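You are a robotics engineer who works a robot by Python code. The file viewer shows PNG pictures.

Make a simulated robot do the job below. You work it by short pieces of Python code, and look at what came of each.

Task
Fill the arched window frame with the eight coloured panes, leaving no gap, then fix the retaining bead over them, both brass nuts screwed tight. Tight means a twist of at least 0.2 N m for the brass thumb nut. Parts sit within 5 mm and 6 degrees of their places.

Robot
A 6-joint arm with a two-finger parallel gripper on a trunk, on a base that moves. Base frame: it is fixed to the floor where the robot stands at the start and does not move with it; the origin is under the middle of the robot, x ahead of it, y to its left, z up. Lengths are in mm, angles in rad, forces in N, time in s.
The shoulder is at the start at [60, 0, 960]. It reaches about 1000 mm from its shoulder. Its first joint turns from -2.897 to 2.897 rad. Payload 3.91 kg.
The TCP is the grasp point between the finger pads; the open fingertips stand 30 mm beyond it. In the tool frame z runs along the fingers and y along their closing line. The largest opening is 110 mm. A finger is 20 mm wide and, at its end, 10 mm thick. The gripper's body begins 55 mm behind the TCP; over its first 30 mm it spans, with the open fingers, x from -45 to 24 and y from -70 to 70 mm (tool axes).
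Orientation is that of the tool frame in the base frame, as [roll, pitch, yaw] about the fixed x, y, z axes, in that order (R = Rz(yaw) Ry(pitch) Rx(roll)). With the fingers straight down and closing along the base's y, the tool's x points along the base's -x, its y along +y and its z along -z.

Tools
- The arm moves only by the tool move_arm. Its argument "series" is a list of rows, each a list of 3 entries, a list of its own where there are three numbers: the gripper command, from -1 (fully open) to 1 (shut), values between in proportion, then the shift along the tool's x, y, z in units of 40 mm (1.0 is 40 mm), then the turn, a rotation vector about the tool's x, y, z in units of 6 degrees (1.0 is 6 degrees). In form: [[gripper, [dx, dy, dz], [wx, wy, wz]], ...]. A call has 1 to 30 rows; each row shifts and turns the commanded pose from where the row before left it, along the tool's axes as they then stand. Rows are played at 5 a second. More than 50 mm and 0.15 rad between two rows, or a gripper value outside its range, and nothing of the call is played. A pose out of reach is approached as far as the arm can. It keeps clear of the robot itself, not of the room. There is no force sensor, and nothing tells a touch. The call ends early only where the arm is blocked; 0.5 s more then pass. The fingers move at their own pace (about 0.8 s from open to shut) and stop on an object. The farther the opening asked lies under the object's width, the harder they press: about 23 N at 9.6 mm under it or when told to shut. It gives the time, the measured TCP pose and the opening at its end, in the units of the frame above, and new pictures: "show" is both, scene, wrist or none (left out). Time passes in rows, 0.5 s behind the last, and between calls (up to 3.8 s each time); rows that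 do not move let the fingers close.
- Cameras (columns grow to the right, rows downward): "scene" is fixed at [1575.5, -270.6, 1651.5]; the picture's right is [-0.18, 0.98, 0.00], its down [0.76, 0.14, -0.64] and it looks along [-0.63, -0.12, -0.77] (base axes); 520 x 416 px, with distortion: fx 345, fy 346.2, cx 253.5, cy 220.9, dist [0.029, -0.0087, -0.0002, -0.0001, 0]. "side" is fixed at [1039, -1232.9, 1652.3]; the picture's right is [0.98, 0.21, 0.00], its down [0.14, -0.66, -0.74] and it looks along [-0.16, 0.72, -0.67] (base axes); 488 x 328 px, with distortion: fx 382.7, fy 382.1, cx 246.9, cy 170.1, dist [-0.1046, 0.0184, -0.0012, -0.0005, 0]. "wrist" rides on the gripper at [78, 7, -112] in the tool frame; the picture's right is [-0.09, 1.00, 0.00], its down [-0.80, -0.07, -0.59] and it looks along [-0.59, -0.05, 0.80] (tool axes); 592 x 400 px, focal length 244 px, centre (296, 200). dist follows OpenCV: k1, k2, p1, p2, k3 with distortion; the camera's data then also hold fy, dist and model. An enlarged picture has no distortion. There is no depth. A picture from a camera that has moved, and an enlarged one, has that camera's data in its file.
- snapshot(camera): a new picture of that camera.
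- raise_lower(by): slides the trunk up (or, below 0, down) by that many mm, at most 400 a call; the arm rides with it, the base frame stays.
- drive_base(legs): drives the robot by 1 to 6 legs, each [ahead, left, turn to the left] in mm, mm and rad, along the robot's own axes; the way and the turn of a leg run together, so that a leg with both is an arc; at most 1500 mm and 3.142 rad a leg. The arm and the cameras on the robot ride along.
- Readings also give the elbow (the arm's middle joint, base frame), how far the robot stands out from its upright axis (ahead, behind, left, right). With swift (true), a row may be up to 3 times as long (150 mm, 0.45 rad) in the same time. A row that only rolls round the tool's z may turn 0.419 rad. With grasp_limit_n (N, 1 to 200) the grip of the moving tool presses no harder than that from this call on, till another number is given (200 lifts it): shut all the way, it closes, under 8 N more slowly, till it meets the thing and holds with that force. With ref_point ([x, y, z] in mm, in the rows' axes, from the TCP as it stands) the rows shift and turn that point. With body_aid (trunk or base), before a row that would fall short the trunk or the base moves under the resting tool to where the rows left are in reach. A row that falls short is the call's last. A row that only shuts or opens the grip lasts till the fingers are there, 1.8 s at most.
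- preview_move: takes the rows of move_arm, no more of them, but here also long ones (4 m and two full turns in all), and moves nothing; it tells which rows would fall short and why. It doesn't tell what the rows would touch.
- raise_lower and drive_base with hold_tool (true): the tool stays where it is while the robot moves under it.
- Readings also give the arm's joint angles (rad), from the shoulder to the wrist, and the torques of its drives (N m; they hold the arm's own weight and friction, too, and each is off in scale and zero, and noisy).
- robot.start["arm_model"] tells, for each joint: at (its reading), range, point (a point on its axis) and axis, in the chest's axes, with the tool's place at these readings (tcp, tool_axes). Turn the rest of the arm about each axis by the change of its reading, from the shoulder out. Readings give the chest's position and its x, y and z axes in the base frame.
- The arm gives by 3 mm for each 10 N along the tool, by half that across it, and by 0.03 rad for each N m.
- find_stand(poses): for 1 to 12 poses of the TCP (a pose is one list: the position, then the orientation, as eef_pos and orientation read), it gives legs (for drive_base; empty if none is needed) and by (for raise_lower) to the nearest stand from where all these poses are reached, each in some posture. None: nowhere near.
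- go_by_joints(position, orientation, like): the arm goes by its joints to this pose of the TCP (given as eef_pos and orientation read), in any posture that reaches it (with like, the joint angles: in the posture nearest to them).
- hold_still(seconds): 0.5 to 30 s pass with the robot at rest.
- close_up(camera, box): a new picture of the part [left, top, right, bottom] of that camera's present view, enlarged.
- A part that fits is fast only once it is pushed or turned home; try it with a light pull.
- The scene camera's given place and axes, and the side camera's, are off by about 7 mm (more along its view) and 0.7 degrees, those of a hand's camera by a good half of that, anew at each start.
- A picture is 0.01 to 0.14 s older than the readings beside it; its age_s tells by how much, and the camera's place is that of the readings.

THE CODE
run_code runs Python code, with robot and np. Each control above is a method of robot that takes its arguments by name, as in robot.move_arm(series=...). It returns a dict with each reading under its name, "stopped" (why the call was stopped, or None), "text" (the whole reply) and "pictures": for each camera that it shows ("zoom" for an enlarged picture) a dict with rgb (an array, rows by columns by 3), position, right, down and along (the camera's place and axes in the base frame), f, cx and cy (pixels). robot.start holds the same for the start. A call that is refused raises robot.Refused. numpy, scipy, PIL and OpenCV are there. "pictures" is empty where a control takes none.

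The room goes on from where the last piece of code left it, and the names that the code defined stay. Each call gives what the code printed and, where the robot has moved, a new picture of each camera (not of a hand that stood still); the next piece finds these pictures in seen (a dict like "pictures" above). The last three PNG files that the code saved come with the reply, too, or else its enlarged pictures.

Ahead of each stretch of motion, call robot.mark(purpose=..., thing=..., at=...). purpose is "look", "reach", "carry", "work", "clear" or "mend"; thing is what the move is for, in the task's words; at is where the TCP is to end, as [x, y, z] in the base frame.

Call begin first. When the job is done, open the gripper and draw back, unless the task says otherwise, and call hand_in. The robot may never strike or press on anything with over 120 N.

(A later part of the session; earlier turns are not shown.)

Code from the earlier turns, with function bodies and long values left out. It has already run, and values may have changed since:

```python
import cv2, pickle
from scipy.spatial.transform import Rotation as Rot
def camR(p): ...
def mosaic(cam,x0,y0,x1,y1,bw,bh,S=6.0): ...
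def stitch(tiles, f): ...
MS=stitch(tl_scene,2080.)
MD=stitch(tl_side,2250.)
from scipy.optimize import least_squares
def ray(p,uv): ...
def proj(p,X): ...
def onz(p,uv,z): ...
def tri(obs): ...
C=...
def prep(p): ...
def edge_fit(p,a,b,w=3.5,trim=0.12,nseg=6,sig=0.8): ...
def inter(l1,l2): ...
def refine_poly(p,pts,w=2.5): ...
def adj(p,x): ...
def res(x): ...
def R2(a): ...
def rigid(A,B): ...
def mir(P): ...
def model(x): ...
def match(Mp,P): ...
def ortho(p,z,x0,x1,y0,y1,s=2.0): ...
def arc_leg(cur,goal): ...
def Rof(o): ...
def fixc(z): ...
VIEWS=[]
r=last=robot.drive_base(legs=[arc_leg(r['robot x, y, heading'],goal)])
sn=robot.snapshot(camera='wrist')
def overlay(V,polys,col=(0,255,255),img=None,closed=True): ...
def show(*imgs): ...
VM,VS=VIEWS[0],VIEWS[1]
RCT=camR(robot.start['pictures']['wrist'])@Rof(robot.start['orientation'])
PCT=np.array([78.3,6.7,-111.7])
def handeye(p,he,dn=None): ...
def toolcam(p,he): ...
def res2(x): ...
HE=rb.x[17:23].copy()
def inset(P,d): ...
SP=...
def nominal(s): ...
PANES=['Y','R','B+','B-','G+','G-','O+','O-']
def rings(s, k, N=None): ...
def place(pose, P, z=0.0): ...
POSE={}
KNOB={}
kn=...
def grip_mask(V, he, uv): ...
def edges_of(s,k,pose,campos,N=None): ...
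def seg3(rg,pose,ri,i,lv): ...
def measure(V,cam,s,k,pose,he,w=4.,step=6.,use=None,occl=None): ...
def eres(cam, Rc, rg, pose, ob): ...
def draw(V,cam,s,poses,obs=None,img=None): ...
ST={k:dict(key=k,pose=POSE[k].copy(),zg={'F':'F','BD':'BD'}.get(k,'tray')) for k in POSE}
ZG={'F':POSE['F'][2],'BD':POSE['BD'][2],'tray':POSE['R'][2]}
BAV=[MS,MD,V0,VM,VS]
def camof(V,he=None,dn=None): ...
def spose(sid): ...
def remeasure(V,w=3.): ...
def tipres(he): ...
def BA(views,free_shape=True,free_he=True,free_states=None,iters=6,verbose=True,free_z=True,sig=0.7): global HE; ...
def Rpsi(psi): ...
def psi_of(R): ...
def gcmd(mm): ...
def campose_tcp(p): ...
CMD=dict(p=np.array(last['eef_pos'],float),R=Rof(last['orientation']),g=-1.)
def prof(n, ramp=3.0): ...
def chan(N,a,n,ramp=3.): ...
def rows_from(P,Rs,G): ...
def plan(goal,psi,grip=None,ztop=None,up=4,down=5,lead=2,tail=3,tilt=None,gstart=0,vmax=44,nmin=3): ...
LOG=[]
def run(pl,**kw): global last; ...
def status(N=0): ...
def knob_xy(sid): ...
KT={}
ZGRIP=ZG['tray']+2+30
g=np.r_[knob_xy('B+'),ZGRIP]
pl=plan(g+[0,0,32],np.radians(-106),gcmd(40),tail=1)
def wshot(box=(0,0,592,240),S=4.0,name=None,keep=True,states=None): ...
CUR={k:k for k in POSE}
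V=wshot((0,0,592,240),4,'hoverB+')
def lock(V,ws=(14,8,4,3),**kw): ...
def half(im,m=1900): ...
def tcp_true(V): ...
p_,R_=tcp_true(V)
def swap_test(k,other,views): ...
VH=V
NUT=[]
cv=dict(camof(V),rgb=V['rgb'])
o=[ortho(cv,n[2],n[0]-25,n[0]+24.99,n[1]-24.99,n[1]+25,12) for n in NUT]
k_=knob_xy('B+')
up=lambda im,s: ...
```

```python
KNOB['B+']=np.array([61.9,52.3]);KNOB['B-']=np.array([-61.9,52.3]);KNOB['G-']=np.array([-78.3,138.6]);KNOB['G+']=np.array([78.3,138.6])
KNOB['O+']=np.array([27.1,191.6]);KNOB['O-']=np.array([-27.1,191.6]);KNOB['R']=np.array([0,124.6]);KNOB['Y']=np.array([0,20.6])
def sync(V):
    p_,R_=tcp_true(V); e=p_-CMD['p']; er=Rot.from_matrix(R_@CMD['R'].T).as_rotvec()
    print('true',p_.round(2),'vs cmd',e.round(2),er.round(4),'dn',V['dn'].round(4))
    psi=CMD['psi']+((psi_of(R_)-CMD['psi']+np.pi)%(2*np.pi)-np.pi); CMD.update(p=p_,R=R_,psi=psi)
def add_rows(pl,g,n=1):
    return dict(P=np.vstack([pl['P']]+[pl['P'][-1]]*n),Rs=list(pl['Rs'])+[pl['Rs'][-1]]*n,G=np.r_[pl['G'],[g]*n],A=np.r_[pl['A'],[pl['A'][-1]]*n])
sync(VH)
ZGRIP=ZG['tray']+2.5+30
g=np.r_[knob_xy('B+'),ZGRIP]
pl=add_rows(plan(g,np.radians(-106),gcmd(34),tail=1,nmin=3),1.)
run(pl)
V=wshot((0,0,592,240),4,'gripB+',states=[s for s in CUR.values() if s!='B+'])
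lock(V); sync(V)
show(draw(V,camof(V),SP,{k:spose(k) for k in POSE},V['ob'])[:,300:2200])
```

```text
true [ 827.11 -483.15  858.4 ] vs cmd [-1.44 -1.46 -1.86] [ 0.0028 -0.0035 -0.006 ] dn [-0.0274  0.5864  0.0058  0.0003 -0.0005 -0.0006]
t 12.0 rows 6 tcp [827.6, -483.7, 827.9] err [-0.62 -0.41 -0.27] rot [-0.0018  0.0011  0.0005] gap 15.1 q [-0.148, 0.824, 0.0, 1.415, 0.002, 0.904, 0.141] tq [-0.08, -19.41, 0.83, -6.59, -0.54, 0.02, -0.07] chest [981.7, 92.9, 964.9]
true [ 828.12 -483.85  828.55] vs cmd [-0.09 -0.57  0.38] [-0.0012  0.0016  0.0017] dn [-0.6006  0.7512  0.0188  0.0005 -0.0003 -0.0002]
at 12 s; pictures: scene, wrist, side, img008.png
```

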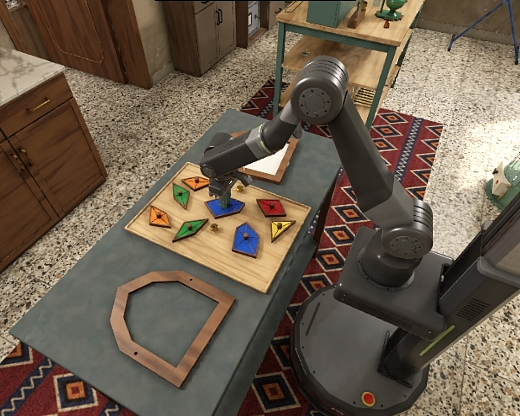

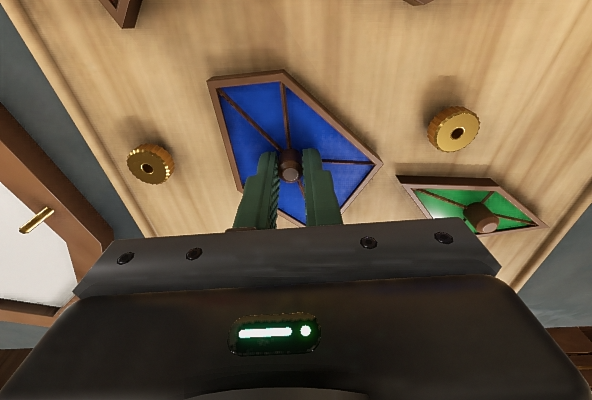

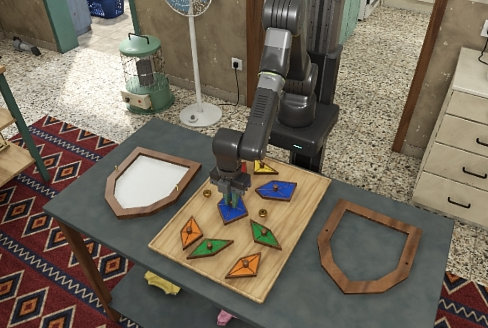

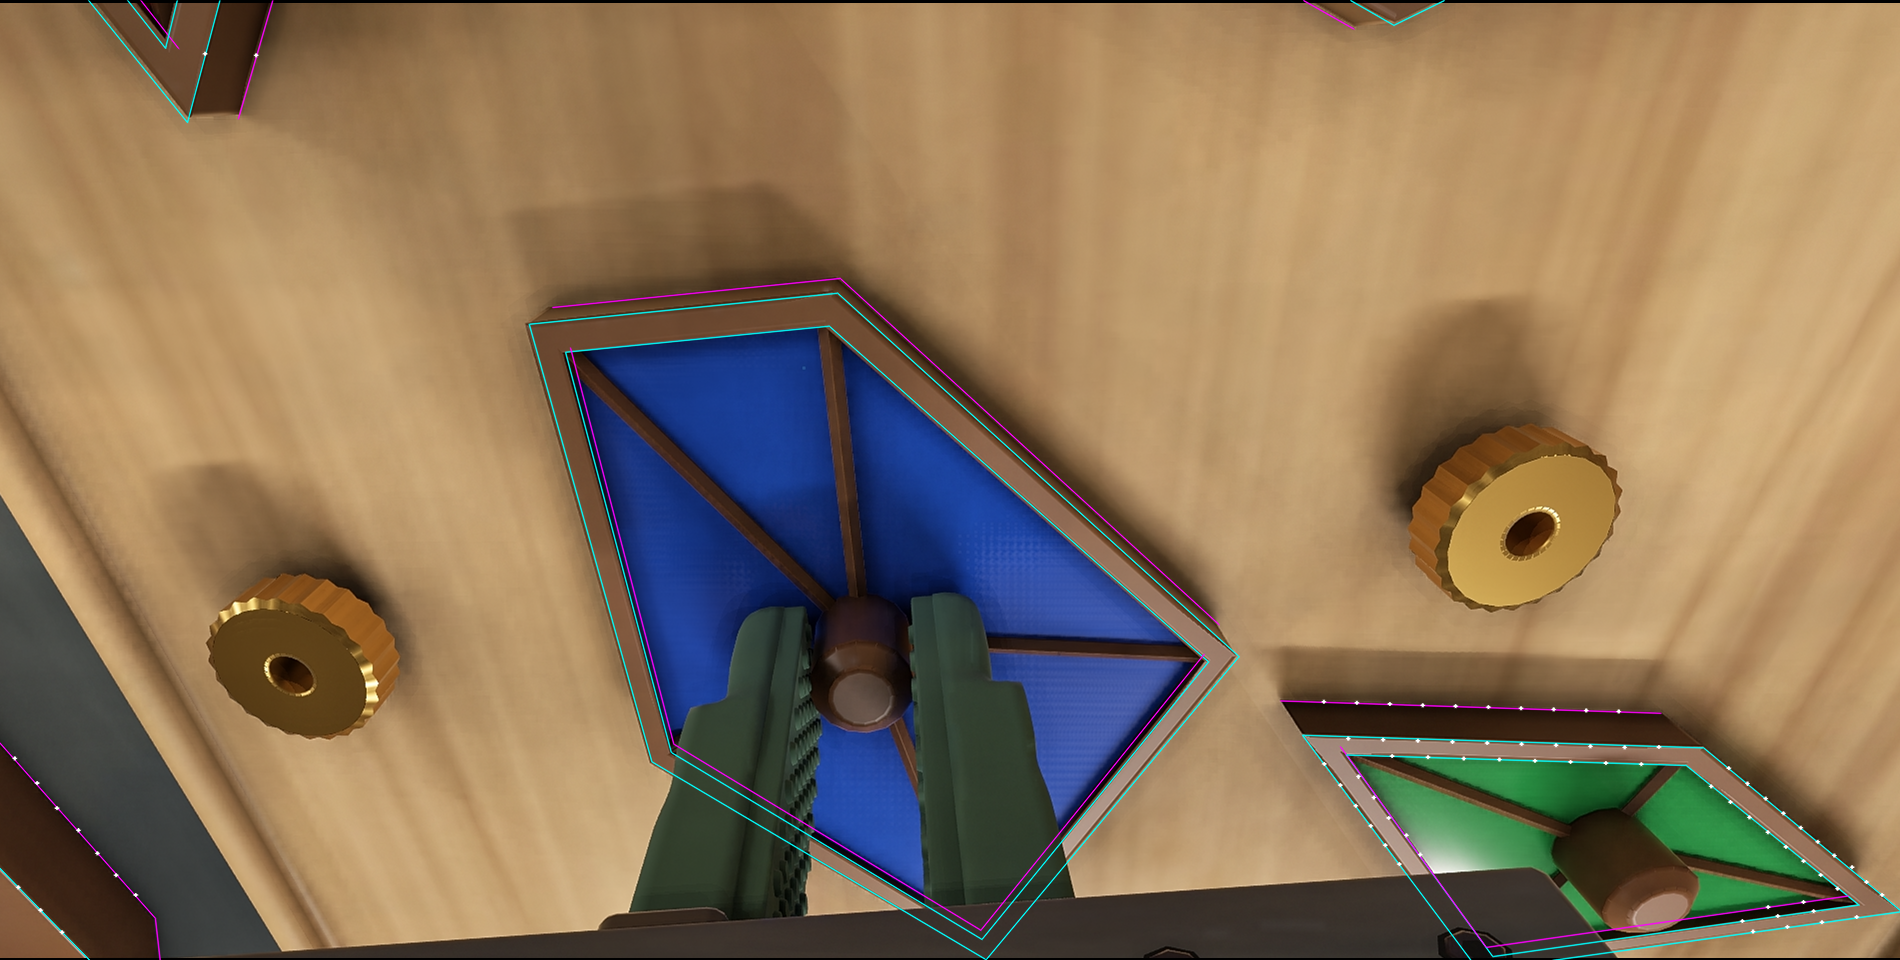

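```python
def place(pose,P,z=0.):
    P=np.atleast_2d(P); zz=np.full(len(P),pose[2],float)+z
    if len(pose)>4: zz=zz+(P[:,:2]-pose[6:8])@pose[4:6]
    return np.c_[P[:,:2]@R2(pose[3]).T+pose[:2],zz]
def circ(c,r,n=12): a=np.arange(n)*2*np.pi/n; return np.c_[c[0]+r*np.cos(a),c[1]+r*np.sin(a)]
STUD=[]
for i in range(2):
    X,e=tri([(camof(MS),C['SB'][i][0]),(camof(MD),C['SB'][i][1])]); T_,e2=tri([(camof(MS),C['ST'][i][0]),(camof(MD),C['ST'][i][1])]); pF=spose('F')
    print('stud',(R2(-pF[3])@(X[:2]-pF[:2])).round(1),(R2(-pF[3])@(T_[:2]-pF[:2])).round(1),round(X[2]-pF[2],1),round(T_[2]-pF[2],1))
    pB=spose('BD'); Hh_,e=tri([(camof(MS),C['BH'][i][0]),(camof(MD),C['BH'][i][1])]); print('hole',(R2(-pB[3])@(Hh_[:2]-pB[:2])).round(1),round(Hh_[2]-pB[2],1))
STUDL=np.array([[116.6,123.4],[-116.6,123.4]])
def prisms(poses):
    out=[]
    for k,p in poses.items():
        if k in PANES:
            out.append((k,place(p,rings(SP,k)[0][0])[:,:2].astype(np.float32),p[2],p[2]-12))
            out.append(('knob'+k,circ(place(p,KNOB[k])[0],8.5).astype(np.float32),p[2]+16,p[2]-2))
        if k=='F':
            for s_ in STUDL: out.append(('stud',circ(place(p,s_)[0],3.5).astype(np.float32),p[2]+24,p[2]))
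    return out
def make_occl(campos,poses):
    PR=prisms(poses)
    def occl(X,k):
        d=(campos[:2]-X[:2])/(campos[2]-X[2])
        for name,P,zt,zb in PR:
            if name==k or zt<X[2]+1.0: continue
            for z in np.linspace(max(zb,X[2]),zt,4):
                q=X[:2]+d*(z-X[2])
                if cv2.pointPolygonTest(P,(float(q[0]),float(q[1])),True)>-(2.5 if name in PANES else 3.5): return True
        return False
    return occl
PLACED=[]
def curposes(): return {k:spose(s) for k,s in CUR.items()}
def remeasure(V,w=3.):
    cam=camof(V); poses={ST[s]['key']:spose(s) for s in V['states']}; poses.update(V.get('extra',{}))
    oc=make_occl(cam['position'],poses) if V['kind']=='wrist' else None; V['ob']={}
    for s in V['states']:
        k=ST[s]['key']; use=None
        if ST[s].get('inframe'): use=(lambda ri,lv,side: ri==1 and (lv==1 or side<0.05)) if w>3.5 else (lambda ri,lv,side: ri==1 or lv==0)
        elif k=='BD': use=lambda ri,lv,side: lv==0
        elif k=='F' and w>3.5 and any(ST[x].get('inframe') for x in V['states']): use=lambda ri,lv,side: ri==0 or lv==1
        V['ob'][s]=measure(V,cam,SP,k,spose(s),HE,w=w,occl=oc,use=use)
def fit_obj(V,k,pose,sig=(2,2,0.4,0.03,0.008,0.008),ws=(10,5,3,2.5),use=None,ctr=None):
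    # pose about the knob (or ctr), with tilt
    cam=camof(V); Rc=camR(cam); rg=rings(SP,k); kk=KNOB[k] if ctr is None else ctr
    def mk(x): return np.r_[x[:2]-R2(x[3])@kk,x[2:6],kk]
    x0=np.r_[place(pose,kk)[0],pose[3],pose[4:6] if len(pose)>4 else [0,0]]; x=x0.copy(); sig=np.array(sig,float)
    for w in ws:
        u=use or ((lambda ri,lv,side: (ri==1 and (lv==1 or side<0.05))) if w>6 else (lambda ri,lv,side: ri==1 or lv==0))
        ob=measure(V,cam,SP,k,mk(x),HE,w=w,step=4.,use=u,occl=make_occl(cam['position'],{k:mk(x)}))
        wt=np.sqrt(ob[:,5]*np.where(ob[:,2]>0,0.6,1)*0.3); c=max(1,w/4)
        def f(x):
            r_=eres(cam,Rc,rg,mk(x),ob); return np.r_[np.sign(r_)*c*np.sqrt(np.log1p((r_/c)**2))*wt,(x-x0)/sig]
        r_=least_squares(f,x,x_scale=sig); x=r_.x
    e=eres(cam,Rc,rg,mk(x),ob); sd=np.sqrt(np.diag(np.linalg.inv(r_.jac.T@r_.jac)))
    print(k,'fit',len(ob),'pts med',np.median(np.abs(e)).round(2),'inl',(np.abs(e)<1).mean().round(2),'shift',(x-x0).round(3),'sd',sd.round(3))
    return mk(x),ob
def pose2T(pose,kk):
    s=pose[4:6] if len(pose)>4 else np.zeros(2)
    R=Rot.from_rotvec([0,0,pose[3]]).as_matrix()@Rot.from_rotvec([s[1],-s[0],0]).as_matrix(); return place(pose,kk)[0],R
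def T2pose(p,R,kk):
    yaw=np.arctan2(R[1,0],R[0,0]); return np.r_[p[:2]-R2(yaw)@kk,p[2],yaw,R[2,0],R[2,1],kk]
HELD={}
def set_held(V,k,pose,kk=None):
    kk=KNOB[k] if kk is None else kk
    pt,Rt=tcp_true(V); p,R=pose2T(pose,kk); HELD.update(k=k,kk=kk,p=Rt.T@(p-pt),R=Rt.T@R); print('in hand',HELD['p'].round(2),'up',HELD['R'][:,2].round(4))
def held_pose(pt,Rt): return T2pose(pt+Rt@HELD['p'],Rt@HELD['R'],HELD['kk'])
def tool_for(off,dz,dth=0.,psi_near=None):
    # tool pose that puts the held part, level, at its place + off (frame axes), its top dz above the frame's
    pF=spose(CUR['F']); p=place(pF,HELD['kk']+np.array(off),dz)[0]; R=Rot.from_rotvec([0,0,pF[3]+dth]).as_matrix()
    Rt=R@HELD['R'].T; pt=p-Rt@HELD['p']; pn=CMD['psi'] if psi_near is None else psi_near
    psi=pn+((psi_of(Rt)-pn+np.pi)%(2*np.pi)-np.pi); return pt,psi,Rot.from_matrix(Rt@Rpsi(psi).T).as_rotvec()
def rel(pose,k,kk=None):
    kk=KNOB[k] if kk is None else kk
    pF=spose(CUR['F']); q=place(pose,kk)[0]; return np.r_[R2(-pF[3])@(q[:2]-pF[:2])-kk,q[2]-pF[2],(pose[3]-pF[3]+np.pi)%(2*np.pi)-np.pi]
def sep(A,B):
    best=-1e9
    for P,Q in ((A,B),(B,A)):
        e=np.roll(P,-1,0)-P; e/=np.linalg.norm(e,axis=1)[:,None]; s=np.sign(cv2.contourArea(P.astype(np.float32),True)); n=s*np.c_[e[:,1],-e[:,0]]
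        best=max(best,(((Q[None]-P[:,None])*n[:,None]).sum(2)).min(1).max())
    return best
def local_poly(k,off,dth=0.): return (rings(SP,k)[0][0]-KNOB[k])@R2(dth).T+KNOB[k]+off
def gaps(k,off,dth=0.):
    A=local_poly(k,off,dth); F=rings(SP,'F')[1][0]; e=np.roll(F,-1,0)-F; e/=np.linalg.norm(e,axis=1)[:,None]; n=np.c_[e[:,1],-e[:,0]]*-np.sign(cv2.contourArea(F.astype(np.float32),True))
    out={f'w{i}':v for i,v in enumerate(((A[None]-F[:,None])*n[:,None]).sum(2).min(1))}
    for j in PLACED:
        if j!=k: r_=rel(spose(CUR[j]),j); out[j]=sep(A,local_poly(j,r_[:2],r_[3]))
    return {a:round(float(b),2) for a,b in out.items() if b<6}
def path_clear(pl):
    k=HELD['k']; PR=prisms({a:b for a,b in curposes().items() if a!=k}); worst=(99,)
    for i in range(len(pl['P'])):
        hp=held_pose(pl['P'][i],pl['Rs'][i]); A=place(hp,rings(SP,k)[0][0])[:,:2]
        for name,P,zt,zb in PR:
            c=max(sep(A,P.astype(float)),hp[2]-12-zt)
            if c<worst[0]: worst=(round(c,1),i,name)
    return worst
pose,ob=fit_obj(V,'B+',spose('B+'),sig=(2,2,0.1,0.03,0.002,0.002)); set_held(V,'B+',pose)
TGT={'B+':(0.55,-0.55),'B-':(-0.55,-0.55),'Y':(0,-0.55),'G+':(0.55,0.1),'G-':(-0.55,0.1),'O+':(0.5,0.3),'O-':(-0.5,0.3),'R':(0,0)}
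INS={'B+':(-1.5,1.5)}
print(gaps('B+',INS['B+']),gaps('B+',TGT['B+']))
HOV=12+8.
pt,psi,tl=tool_for(INS['B+'],HOV)
pl=plan(pt,psi,ztop=ZGRIP+62,tilt=tl); print(pt,np.degrees(psi),tl,len(pl['P']),path_clear(pl))
robot.mark(purpose='carry',thing='blue pane',at=(pt-[0,0,HOV]).tolist())
run(pl)
def hover_look(k):
    V=wshot((0,0,592,240),4,'hover '+k,states=[s for a,s in CUR.items() if a!=k])
    V['extra']={k:held_pose(*tcp_true(V))}; lock(V)
    pose,ob=fit_obj(V,k,held_pose(*tcp_true(V))); V['extra']={k:pose}; V['held']=(k,pose,ob)
    sync(V); set_held(V,k,pose); r_=rel(pose,k); print('rel',r_.round(3),'slope',pose[4:6].round(4),'gaps',gaps(k,r_[:2],r_[3]),{s:len(o) for s,o in V['ob'].items() if len(o)})
    ps={a:b for a,b in curposes().items() if a=='F' or a in PLACED}; ps[k]=pose
    V['dbg']=draw(V,camof(V),SP,ps,dict(V['ob'],held=ob))
    return V
V=hover_look('B+'); show(V['dbg'][:,230:2130])
```

```text
stud [118.6 113. ] [116.5 112.9] -1.5 22.6
hole [116.9 113.1] -0.1
stud [-116.8  113.1] [-116.8  113.1] -0.3 22.6
hole [-116.8  113.1] 0.1
B+ fit 108 pts med 0.4 inl 0.87 shift [-0.49   0.138 -0.05  -0.002 -0.    -0.   ] sd [0.049 0.067 0.084 0.002 0.002 0.002]
in hand [ 0.62 -0.54 32.93] up [-0.002  -0.0013 -1.    ]
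{'w0': 2.46, 'w6': 2.46} {'w0': 0.41, 'w6': 0.41}
[ 481.66240801 -368.73251332  848.57524894] -99.64735342140652 [-0.00173398  0.00158506 -0.00000126] 17 (np.float64(20.4), 1, 'G-')
t 16.4 rows 17 tcp [480.2, -368.5, 848.9] err [-1.46  0.23  0.32] rot [-0.0037  0.002  -0.0024] gap 15.0 q [0.487, 0.955, 0.0, 1.068, 0.0, 1.115, -0.602] tq [-0.63, -24.91, 0.81, -8.53, -0.9, 0.07, -0.01] chest [980.7, 93.3, 965.1]
B+ fit 108 pts med 0.58 inl 0.84 shift [ 0.144 -0.014 -0.002  0.001  0.003  0.001] sd [0.082 0.076 0.185 0.003 0.005 0.005]
true [ 481.64 -367.67  848.8 ] vs cmd [-0.03  1.06  0.22] [-0.0036  0.0007  0.0024] dn [ 0.2422  0.9456 -0.2538 -0.0003 -0.0017  0.003 ]
in hand [ 0.63 -0.39 32.94] up [-0.0007  0.0019 -1.    ]
rel [-1.437  0.573 20.218  0.004] slope [0.0032 0.0049] gaps {'w0': 1.53, 'w6': 2.2} {'F': 124}
at 16 s; pictures: scene, wrist, side, img009.png
```

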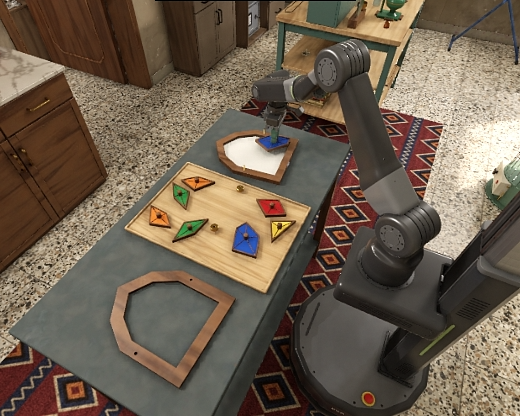

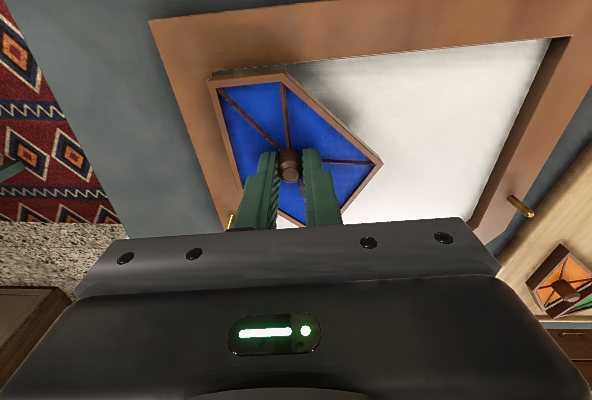

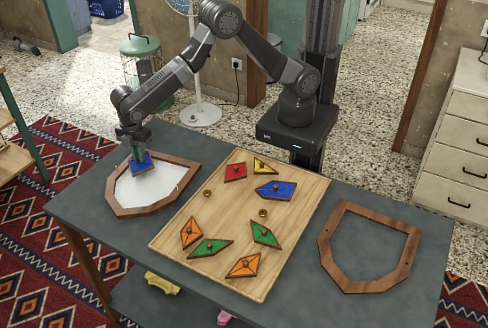

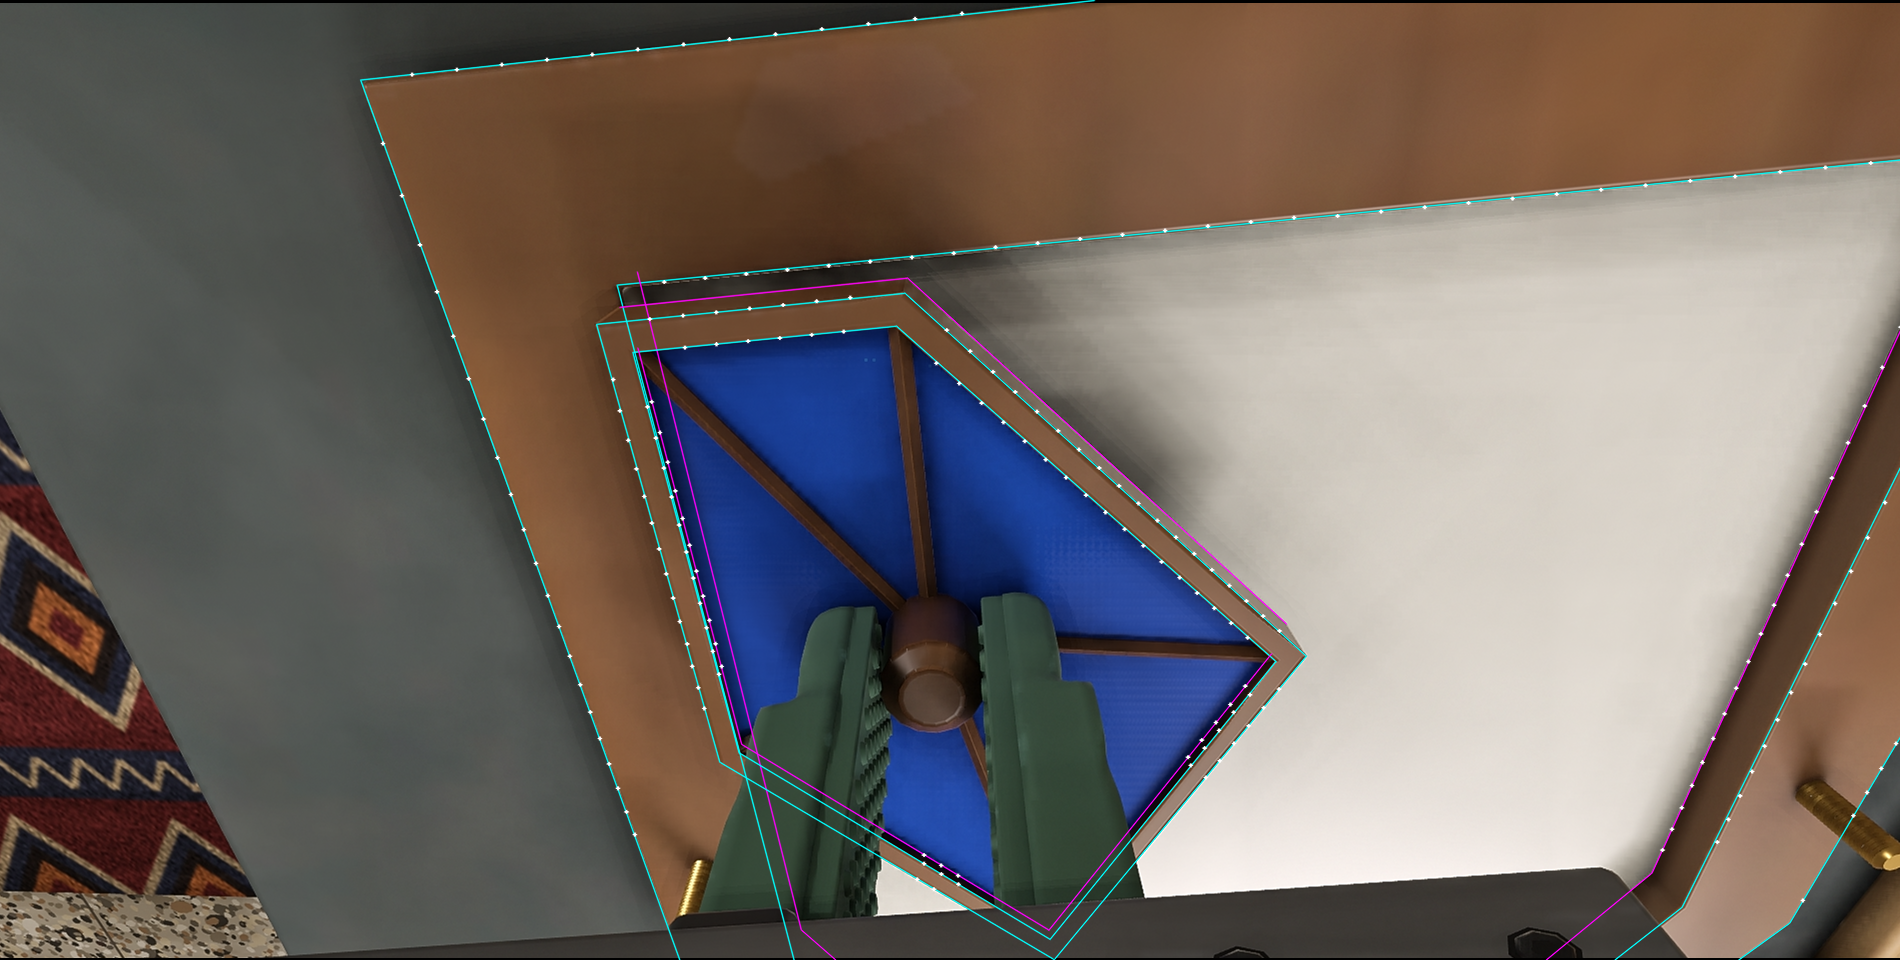

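```python
STUDL=np.array([[116.8,113.1],[-116.8,113.1]])
def insert(k,ins,tgt,dth=0.,dzend=0.1,zs=None,fs=None):
    hp=held_pose(CMD['p'],CMD['R']); z0=rel(hp,k)[2]
    zs=zs or [z0-(z0-12)*0.25,z0-(z0-12)*0.6,11.5,7.5,3.8,1.3,dzend]; fs=fs or [0,0,0,0.1,0.55,0.9,1]
    P=[];Rs=[];A=[]
    for z,f in zip(zs,fs):
        pt,psi,tl=tool_for(np.array(ins)+f*(np.array(tgt)-ins),z,dth); P.append(pt);A.append(psi);Rs.append(Rot.from_rotvec(tl).as_matrix()@Rpsi(psi))
    return dict(P=np.array(P),Rs=Rs,A=np.array(A),G=np.full(len(P),CMD['g']))
BAV.append(VIEWS[-2]); BAV.append(V)
run(insert('B+',INS['B+'],TGT['B+']))
V=hover_look('B+'); show(V['dbg'][:,230:2130],V['rgb'][200:900,700:1600])
```

```text
t 18.0 rows 7 tcp [478.7, -368.8, 828.7] err [-1.03 -2.42  0.02] rot [ 0.0048 -0.0056  0.002 ] gap 15.0 q [0.489, 0.99, 0.0, 1.063, 0.0, 1.098, -0.604] tq [0.31, -25.1, 0.88, -7.82, -0.89, -0.12, -0.09] chest [980.6, 93.2, 965.2]
B+ fit 106 pts med 0.65 inl 0.67 shift [-0.224  0.327  0.603  0.004 -0.001 -0.003] sd [0.082 0.076 0.186 0.003 0.005 0.005]
true [ 479.54 -367.88  828.47] vs cmd [-0.19 -1.51 -0.21] [ 0.0031 -0.0025  0.004 ] dn [-1.2911  0.7057 -0.2908 -0.0002  0.0005  0.0014]
in hand [ 0.92 -0.66 32.33] up [-0.0041  0.0011 -1.    ]
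rel [0.697 0.572 0.497 0.008] slope [-0.0028 -0.0069] gaps {'w0': 1.53, 'w6': -0.14} {'F': 113}
at 18 s; pictures: scene, wrist, side, img010.png, img011.png
```

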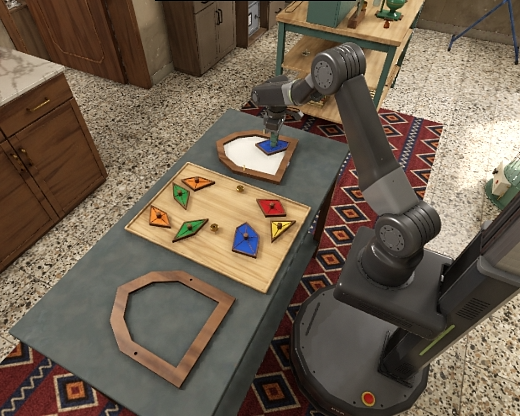

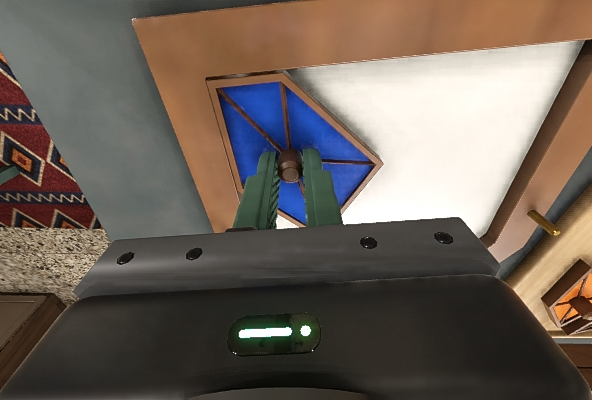

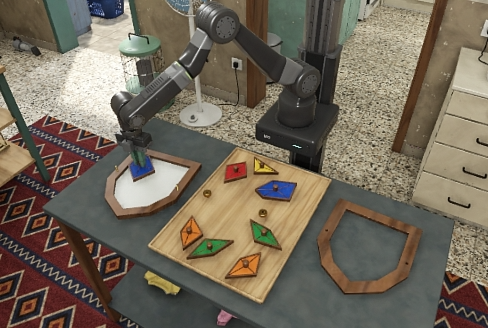

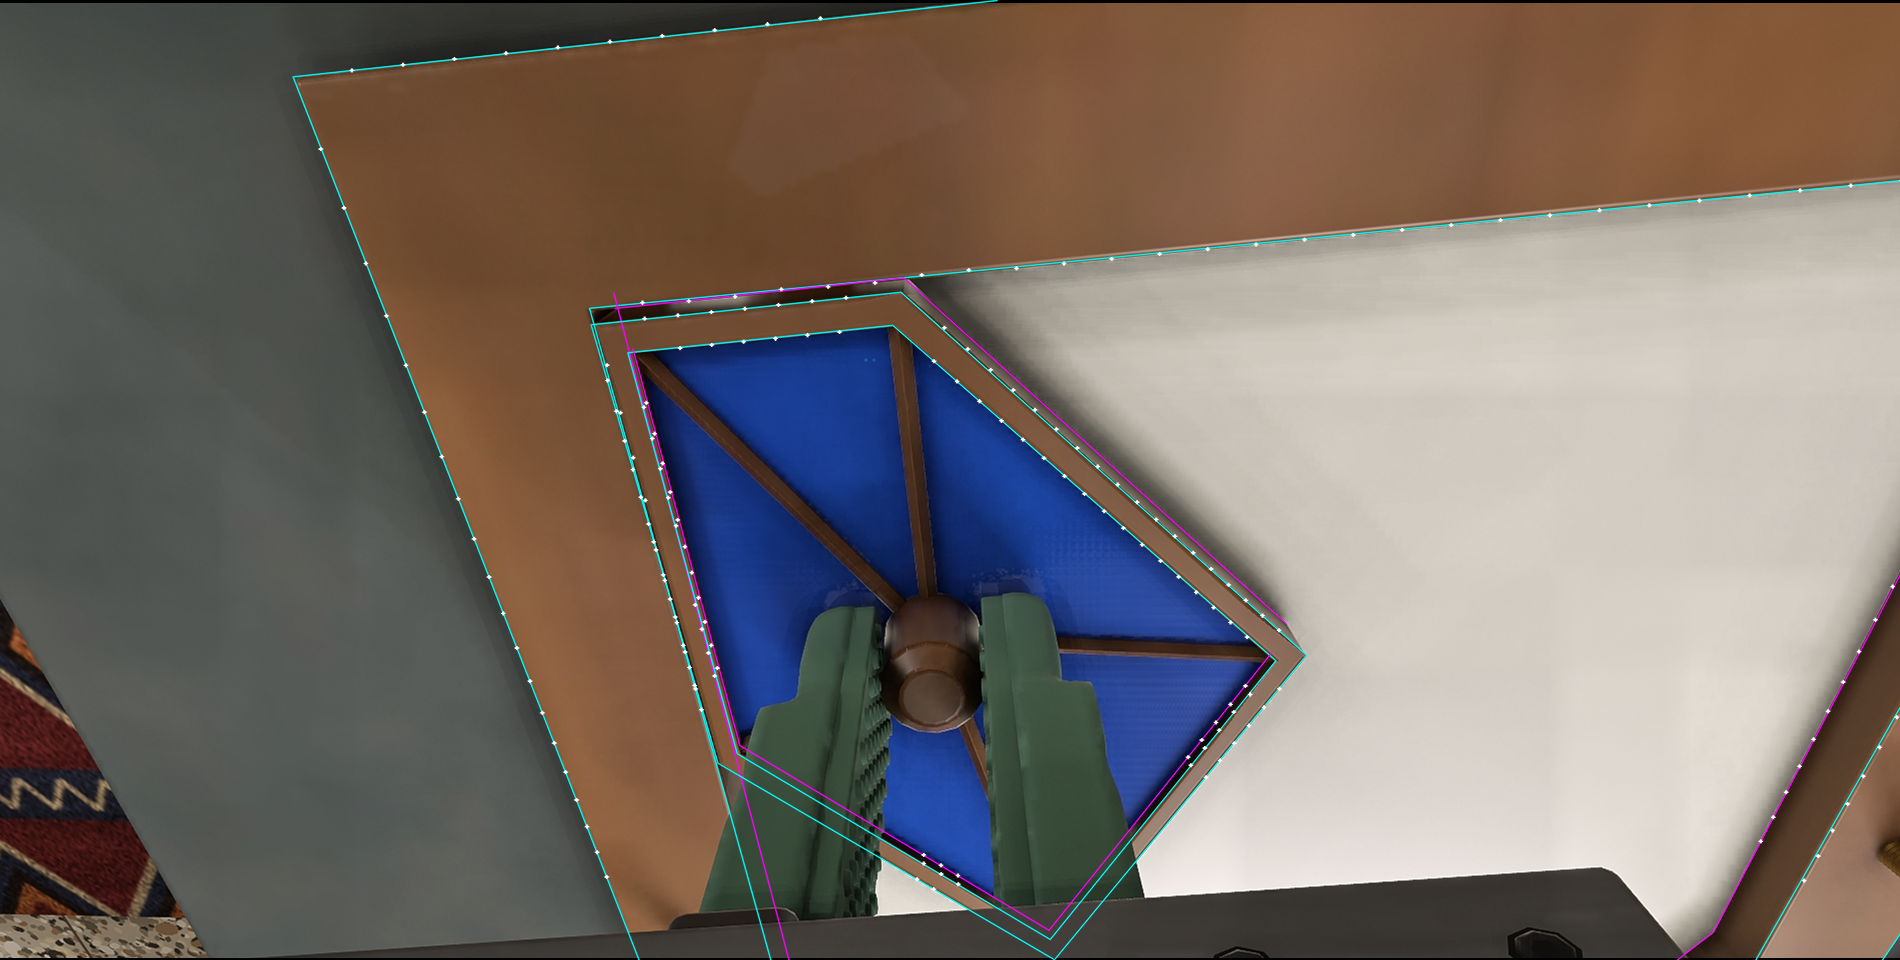

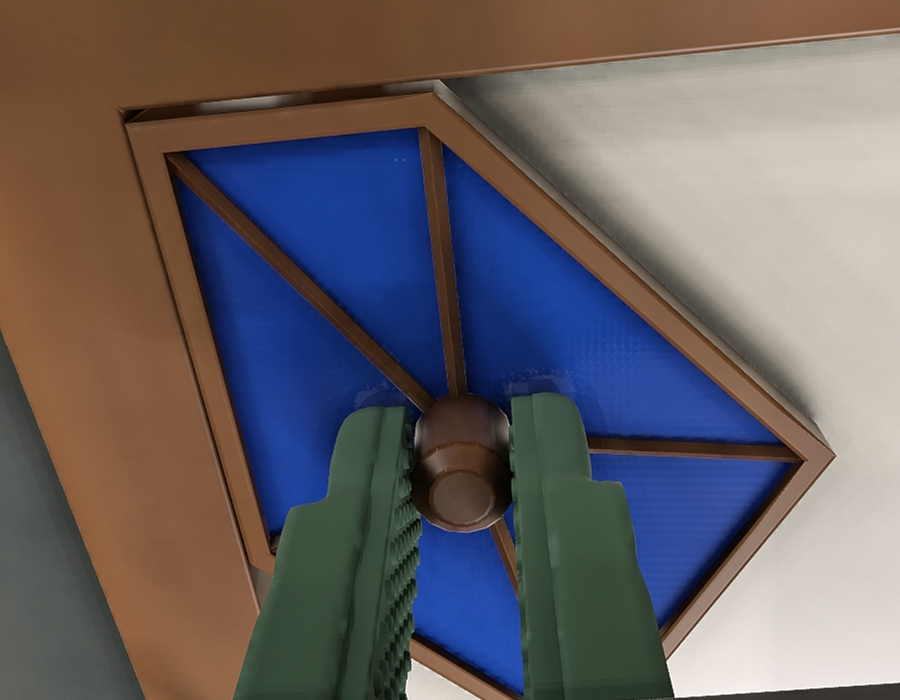

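```python
AM=robot.start['arm_model']; JI=[0,1,3,4,5,6]
def fk(q,chest=None):
    cp,ca=chest or CH
    R=np.eye(3); t=np.zeros(3); ax=[];pts=[]
    for j in JI:
        a=np.array(AM['axis'][j]); a=a/np.linalg.norm(a); p=np.array(AM['point'][j])
        ax.append(R@a); pts.append(R@p+t)
        Rj=Rot.from_rotvec(a*(q[j]-AM['at'][j])).as_matrix(); t=t+R@(p-Rj@p); R=R@Rj
    tcp=R@(np.array(AM['tcp'])+[0,0,5.])+t; Rt=R@np.array(AM['tool_axes']).T
    J=np.array([np.r_[np.cross(a,tcp-p),a] for a,p in zip(ax,pts)]).T
    B=np.kron(np.eye(2),ca); return ca@tcp+cp,ca@Rt,B@J
u_,s_,vt_=np.linalg.svd(np.array(last['chest axes']).T); CH=(np.array(last['chest position']),u_@vt_)
def ik(p,R,q0):
    q=np.array(q0,float)
    for i in range(30):
        a,b,J=fk(q); e=np.r_[p-a,Rot.from_matrix(R@b.T).as_rotvec()]; dq=np.linalg.solve(J,e); q[JI]+=dq*min(1,0.4/np.abs(dq).max()) if np.abs(dq).max()>0 else 0
        if np.abs(dq).max()<1e-7: break
    return q
VV=[VH]+VIEWS[-3:]
cum=np.zeros(6)
for V_,L in zip(VV,LOG):
    p_,R_=tcp_true(V_); q=np.array(L[5]); a,b,J=fk(q)
    e=np.r_[p_-V_['cmd'][0],Rot.from_matrix(R_@V_['cmd'][1].T).as_rotvec()]; cum+=e
    print(V_['name'],'fk-true',(a-p_).round(1),'\n   dq err mrad',(np.linalg.solve(J,e)*1e3).round(1),'cum',(np.linalg.solve(J,cum)*1e3).round(1),'tq',np.array(L[6])[JI],'\n   q',ik(p_,R_,q)[JI].round(4),'qcmd',ik(*V_['cmd'],q)[JI].round(4),'read',q[JI])
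print(J.round(2))
```

```text
hoverB+ fk-true [-0.5  0.9 -1.3] 
   dq err mrad [ 3.5  7.1 -8.   3.8  4.1  0.4] cum [ 3.5  7.1 -8.   3.8  4.1  0.4] tq [ -0.76 -19.83  -7.49  -0.75  -0.08   0.01] 
   q [-0.1469  0.7767  1.3962  0.0044  0.9757  0.1451] qcmd [-0.1504  0.7695  1.4042  0.0007  0.9716  0.1447] read [-0.145  0.777  1.4    0.007  0.97   0.143]
gripB+ fk-true [-0.9  0.2 -0.2] 
   dq err mrad [-0.5 -0.2 -0.8 -1.8 -0.4 -0.1] cum [ 3.   6.9 -9.2  2.2  4.1  0. ] tq [ -0.08 -19.41  -6.59  -0.54   0.02  -0.07] 
   q [-0.1507  0.8239  1.4151 -0.0011  0.9049  0.1444] qcmd [-0.1502  0.8241  1.4159  0.0007  0.9054  0.1445] read [-0.148  0.824  1.415  0.002  0.904  0.141]
hover B+ fk-true [-0.   0.7  0. ] 
   dq err mrad [ 1.9 -2.8  4.6  2.3 -4.8 -5.3] cum [ 1.5  5.1 -6.9  2.6  1.2 -0.7] tq [ -0.63 -24.91  -8.53  -0.9    0.07  -0.01] 
   q [ 0.4863  0.9564  1.065   0.0004  1.118  -0.605 ] qcmd [ 0.4844  0.9592  1.0604 -0.0019  1.1229 -0.5997] read [ 0.487  0.955  1.068  0.     1.115 -0.602]
hover B+ fk-true [ 0.4  1.  -0.1] 
   dq err mrad [-1.6  4.  -7.7 -0.4  7.6 -2.2] cum [ -0.1   9.1 -14.8   2.2   9.1  -3. ] tq [  0.31 -25.1   -7.82  -0.89  -0.12  -0.09] 
   q [ 0.4883  0.9911  1.0603 -0.0002  1.0978 -0.6069] qcmd [ 0.4899  0.9872  1.068   0.0002  1.0902 -0.6047] read [ 0.489  0.99   1.063  0.     1.098 -0.604]
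[[-402.28   92.62  287.07  148.49  139.73    0.04]
 [ 483.97   93.2   293.18 -103.05  143.08   -0.05]
 [  -1.39 -626.41 -295.25  -57.48    1.21    0.  ]
 [  -0.      0.72    0.72   -0.62    0.72    0.01]
 [  -0.     -0.7    -0.7    -0.64   -0.7     0.  ]
 [  -1.      0.      0.     -0.46    0.     -1.  ]]
at 18 s; pictures: none, as the robot has not moved
```

```python
def T4(p,R): T=np.eye(4); T[:3,:3]=R; T[:3,3]=p; return T
def diff(A,B): return np.r_[A[:3,3]-B[:3,3],Rot.from_matrix(A[:3,:3]@B[:3,:3].T).as_rotvec()]
book=T4(*VV[0]['cmd']); VV[0]['book']=book
for a,b in zip(VV[:-1],VV[1:]):
    book=book@np.linalg.inv(T4(*tcp_true(a)))@T4(*b['cmd']); b['book']=book
for V_,L in zip(VV,LOG):
    print(V_['name'],'true-book',diff(T4(*tcp_true(V_)),V_['book']).round(4),' cam-read - book',diff(T4(V_['tcp'],V_['Rt']),V_['book']).round(4))
BOOK=book
VHv=VIEWS[-2]; set_held(VHv,'B+',VHv['held'][1])
glass=lambda ri,lv,side: ri==1 and (lv==1 or side<0.05)
for V_ in VIEWS[-3:]:
    hp=held_pose(*tcp_true(V_)); pose,ob=fit_obj(V_,'B+',hp,sig=(1,1,0.2,0.02,0.002,0.002),ws=(5,3),use=glass); print('   ',rel(hp,'B+').round(3),rel(pose,'B+').round(3))
for w in (3,):
    for V_ in BAV+[V]: remeasure(V_,w)
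    sd=BA(BAV+[V])
for V_ in BAV+[V]: print(V_['name'],V_['dn'].round(4))
for V_ in VV: print(V_['name'],'true-book',diff(T4(*tcp_true(V_)),V_['book']).round(4))
```

```text
hoverB+ true-book [-1.4429 -1.4618 -1.8563  0.0028 -0.0035 -0.006 ]  cam-read - book [-1.4328 -2.1037 -1.8229  0.0024 -0.003  -0.0054]
gripB+ true-book [-1.4292 -1.9502 -1.4692  0.0016 -0.002  -0.0043]  cam-read - book [-0.8483 -2.7659 -1.4418  0.001  -0.0016 -0.0041]
hover B+ true-book [-1.0005  0.5759 -1.7427 -0.002  -0.0013 -0.0019]  cam-read - book [-1.6532 -0.2726 -1.4742 -0.0017  0.0004 -0.0049]
hover B+ true-book [-1.1611 -0.9697 -1.9552  0.001  -0.0038  0.0021]  cam-read - book [ 0.0832 -1.6265 -1.6878  0.0012 -0.0043  0.0006]
in hand [ 0.63 -0.39 32.94] up [-0.0007  0.0019 -1.    ]
B+ fit 42 pts med 0.29 inl 0.95 shift [-0.152 -0.025 -0.044 -0.001 -0.     0.   ] sd [0.081 0.099 0.168 0.002 0.002 0.002]
    [-362.612   56.567   -0.023   -0.108] [-362.466   56.617   -0.067   -0.109]
B+ fit 42 pts med 0.27 inl 0.88 shift [-0.16  -0.046 -0.012 -0.001 -0.     0.   ] sd [0.092 0.102 0.173 0.003 0.002 0.002]
    [-1.437  0.573 20.218  0.004] [-1.287  0.645 20.206  0.003]
B+ fit 42 pts med 0.13 inl 0.74 shift [-0.202  0.003  0.031  0.001 -0.     0.   ] sd [0.102 0.111 0.182 0.003 0.002 0.002]
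    [ 0.421  0.856 -0.106  0.004] [ 0.62   0.887 -0.074  0.005]
median px [0.17 0.22 0.24 0.33 0.23 0.34 0.51 0.57 0.57]
{'w': 102.34, 'h1': 71.86, 'b': 60.11, 'ya': 59.93, 'rx': 44.08, 'ry': 127.97, 'rt': 183.3, 'hs': 145.3, 'ax': 64.21, 'ay': 208.46, 'H': 246.59, 'd': 0.61, 'df': 0.3, 'rw': 3.83, 'gd': 2.6, 'pt': 11.65, 'fo': 27.22, 'fd': 12.12, 'ft': 17.64, 'bi': 5.37, 'bo': 27.26, 'bt': 0.02}
HE [-3.3981  1.3954  1.9002 -0.0087 -0.0034 -0.0032] sd [0.5632 0.3082 0.6805 0.001  0.0011 0.0017]
Z {'F': 795.92, 'BD': 788.06, 'tray': 796.01}
scene [ 3.2354  3.3197  7.2186  0.0124  0.0001 -0.01  ]
side [ 4.1026 -9.5739  1.1887 -0.0022  0.0063 -0.0017]
start [ 0.3473 -0.5404  0.2233 -0.0009 -0.0009  0.0006]
mid [ 0.2143  0.1246  0.2089 -0.0011  0.0007 -0.0005]
stand [-0.2044 -0.7634 -0.3658  0.     -0.0002 -0.0013]
hoverB+ [ 0.3517  0.3337  0.1859  0.0003 -0.     -0.0009]
gripB+ [-0.2921  0.4464  0.2117  0.0005  0.0001 -0.0001]
hover B+ [ 0.4201  0.4151 -0.3187 -0.0003 -0.0025  0.0018]
hover B+ [-0.9367  0.0694 -0.2596  0.0003  0.0004  0.0002]
hoverB+ true-book [-1.1381 -1.7144 -1.6572  0.0027 -0.003  -0.0063]
gripB+ true-book [-1.158  -2.2648 -1.2604  0.0015 -0.0015 -0.0042]
hover B+ true-book [-0.8307  0.0704 -1.8213 -0.0021 -0.002  -0.0031]
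hover B+ true-book [-0.8756 -1.5341 -1.9585  0.0015 -0.004   0.0009]
at 18 s; pictures: none, as the robot has not moved
```

```python
BAV.append(V)
def run(pl,**kw):
    global last,BOOK
    N=len(pl['P']); i=0
    while i<N:
        j=min(N,i+30); rows=rows_from(pl['P'][i:j],pl['Rs'][i:j],pl['G'][i:j])
        last=robot.move_arm(series=rows,**kw)
        BOOK=BOOK@np.linalg.inv(T4(CMD['p'],CMD['R']))@T4(pl['P'][j-1],pl['Rs'][j-1])
        CMD.update(p=np.array(pl['P'][j-1]),R=pl['Rs'][j-1],g=float(pl['G'][j-1]),psi=float(pl['A'][j-1])); i=j
        if last['stopped'] or 'short' in last['text'] or 'block' in last['text']: print('!!',last['text']); break
    status(N)
HIST=[]
def sync(V,gain=1.):
    p_,R_=tcp_true(V); e=p_-CMD['p']; er=Rot.from_matrix(R_@CMD['R'].T).as_rotvec(); V['book']=BOOK.copy(); V['read']=LOG[-1]
    if not any(V is h for h in HIST): HIST.append(V)
    print('true',p_.round(2),'vs cmd',e.round(2),er.round(4),'vs book',diff(T4(p_,R_),BOOK).round(4),'dn',V['dn'].round(4))
    Rn=Rot.from_rotvec(er*gain).as_matrix()@CMD['R']
    psi=CMD['psi']+((psi_of(Rn)-CMD['psi']+np.pi)%(2*np.pi)-np.pi); CMD.update(p=CMD['p']+gain*e,R=Rn,psi=psi)
for V_,L in zip(VV,LOG): V_['read']=L; HIST.append(V_)
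sync(V)
pose,ob=fit_obj(V,'B+',held_pose(*tcp_true(V)),sig=(1,1,0.2,0.02,0.002,0.002),ws=(5,3),use=glass); r_=rel(pose,'B+'); print(r_,gaps('B+',r_[:2],r_[3]))
def nudge(duv,dz=0.,dth=0.,n=2):
    pF=spose(CUR['F']); d=np.r_[R2(pF[3])@np.array(duv,float),dz]; f=prof(n,1) if n>1 else [1.]
    return dict(P=np.array([CMD['p']+d*x for x in f]),Rs=[Rot.from_rotvec([0,0,dth*x]).as_matrix()@CMD['R'] for x in f],A=np.array([CMD['psi']+dth*x for x in f]),G=np.full(n,CMD['g']))
def placed_look(k,pose0,gain=0.3):
    sid=k+'@f'; ST[sid]=dict(key=k,pose=np.array(pose0[:4]),zg='inframe',inframe=True); ZG.setdefault('inframe',ZG['F']); CUR[k]=sid
    if k not in PLACED: PLACED.append(k)
    V=wshot((0,0,592,240),4,'placed '+k,states=[s for a,s in CUR.items() if a!=k]); V['extra']={k:spose(sid)}; lock(V)
    pose,ob=fit_obj(V,k,spose(sid),sig=(1.5,1.5,0.3,0.03,0.001,0.001),ws=(12,6,3),use=glass); ST[sid]['pose']=pose[:4].copy(); V['states'].append(sid); V['extra']={}
    for w in (3,2.5):
        remeasure(V,w); 
    sync(V,gain); r_=rel(pose,k); print('placed',k,r_.round(3),gaps(k,r_[:2],r_[3]))
    V['dbg']=draw(V,camof(V),SP,{a:b for a,b in curposes().items() if a=='F' or a in PLACED},V['ob']); return V
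run(add_rows(nudge((-0.15,-1.3),dth=-0.003),gcmd(30)))
V=placed_look('B+',held_pose(CMD['p'],CMD['R'])); show(V['dbg'][:,230:2130])
```

```text
true [ 479.83 -368.45  828.47] vs cmd [ 0.29 -0.56 -0.  ] [ 0.0004 -0.0002 -0.0012] vs book [-0.8756 -1.5341 -1.9585  0.0015 -0.004   0.0009] dn [-0.9367  0.0694 -0.2596  0.0003  0.0004  0.0002]
B+ fit 42 pts med 0.29 inl 0.98 shift [-0.11   0.125 -0.043  0.    -0.     0.   ] sd [0.085 0.096 0.168 0.002 0.002 0.002]
[ 0.57344817  1.04474379 -0.42878033  0.00262193] {'w0': 1.95, 'w6': 0.2}
t 19.1 rows 3 tcp [478.1, -365.9, 828.2] err [-2.1   1.29 -0.27] rot [-0.0003 -0.0006  0.0022] gap 30.3 q [0.49, 0.988, 0.0, 1.07, 0.0, 1.091, -0.607] tq [-0.75, -24.02, 0.75, -8.33, -0.9, 0.09, -0.03] chest [980.7, 93.4, 965.1]
B+ fit 41 pts med 0.41 inl 0.83 shift [-0.774  0.466 -0.059  0.007  0.    -0.   ] sd [0.095 0.097 0.251 0.003 0.001 0.001]
true [ 479.19 -365.64  827.71] vs cmd [-1.    1.55 -0.76] [-0.0027 -0.0024  0.0026] vs book [-1.8796  0.0139 -2.7143 -0.0012 -0.0064  0.0035] dn [-0.0048 -0.3367  0.331  -0.0011 -0.0031  0.0003]
placed B+ [ 1.133 -0.481 -0.059  0.006] {'w0': 0.42, 'w6': -0.53}
at 19 s; pictures: scene, wrist, side, img012.png
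```

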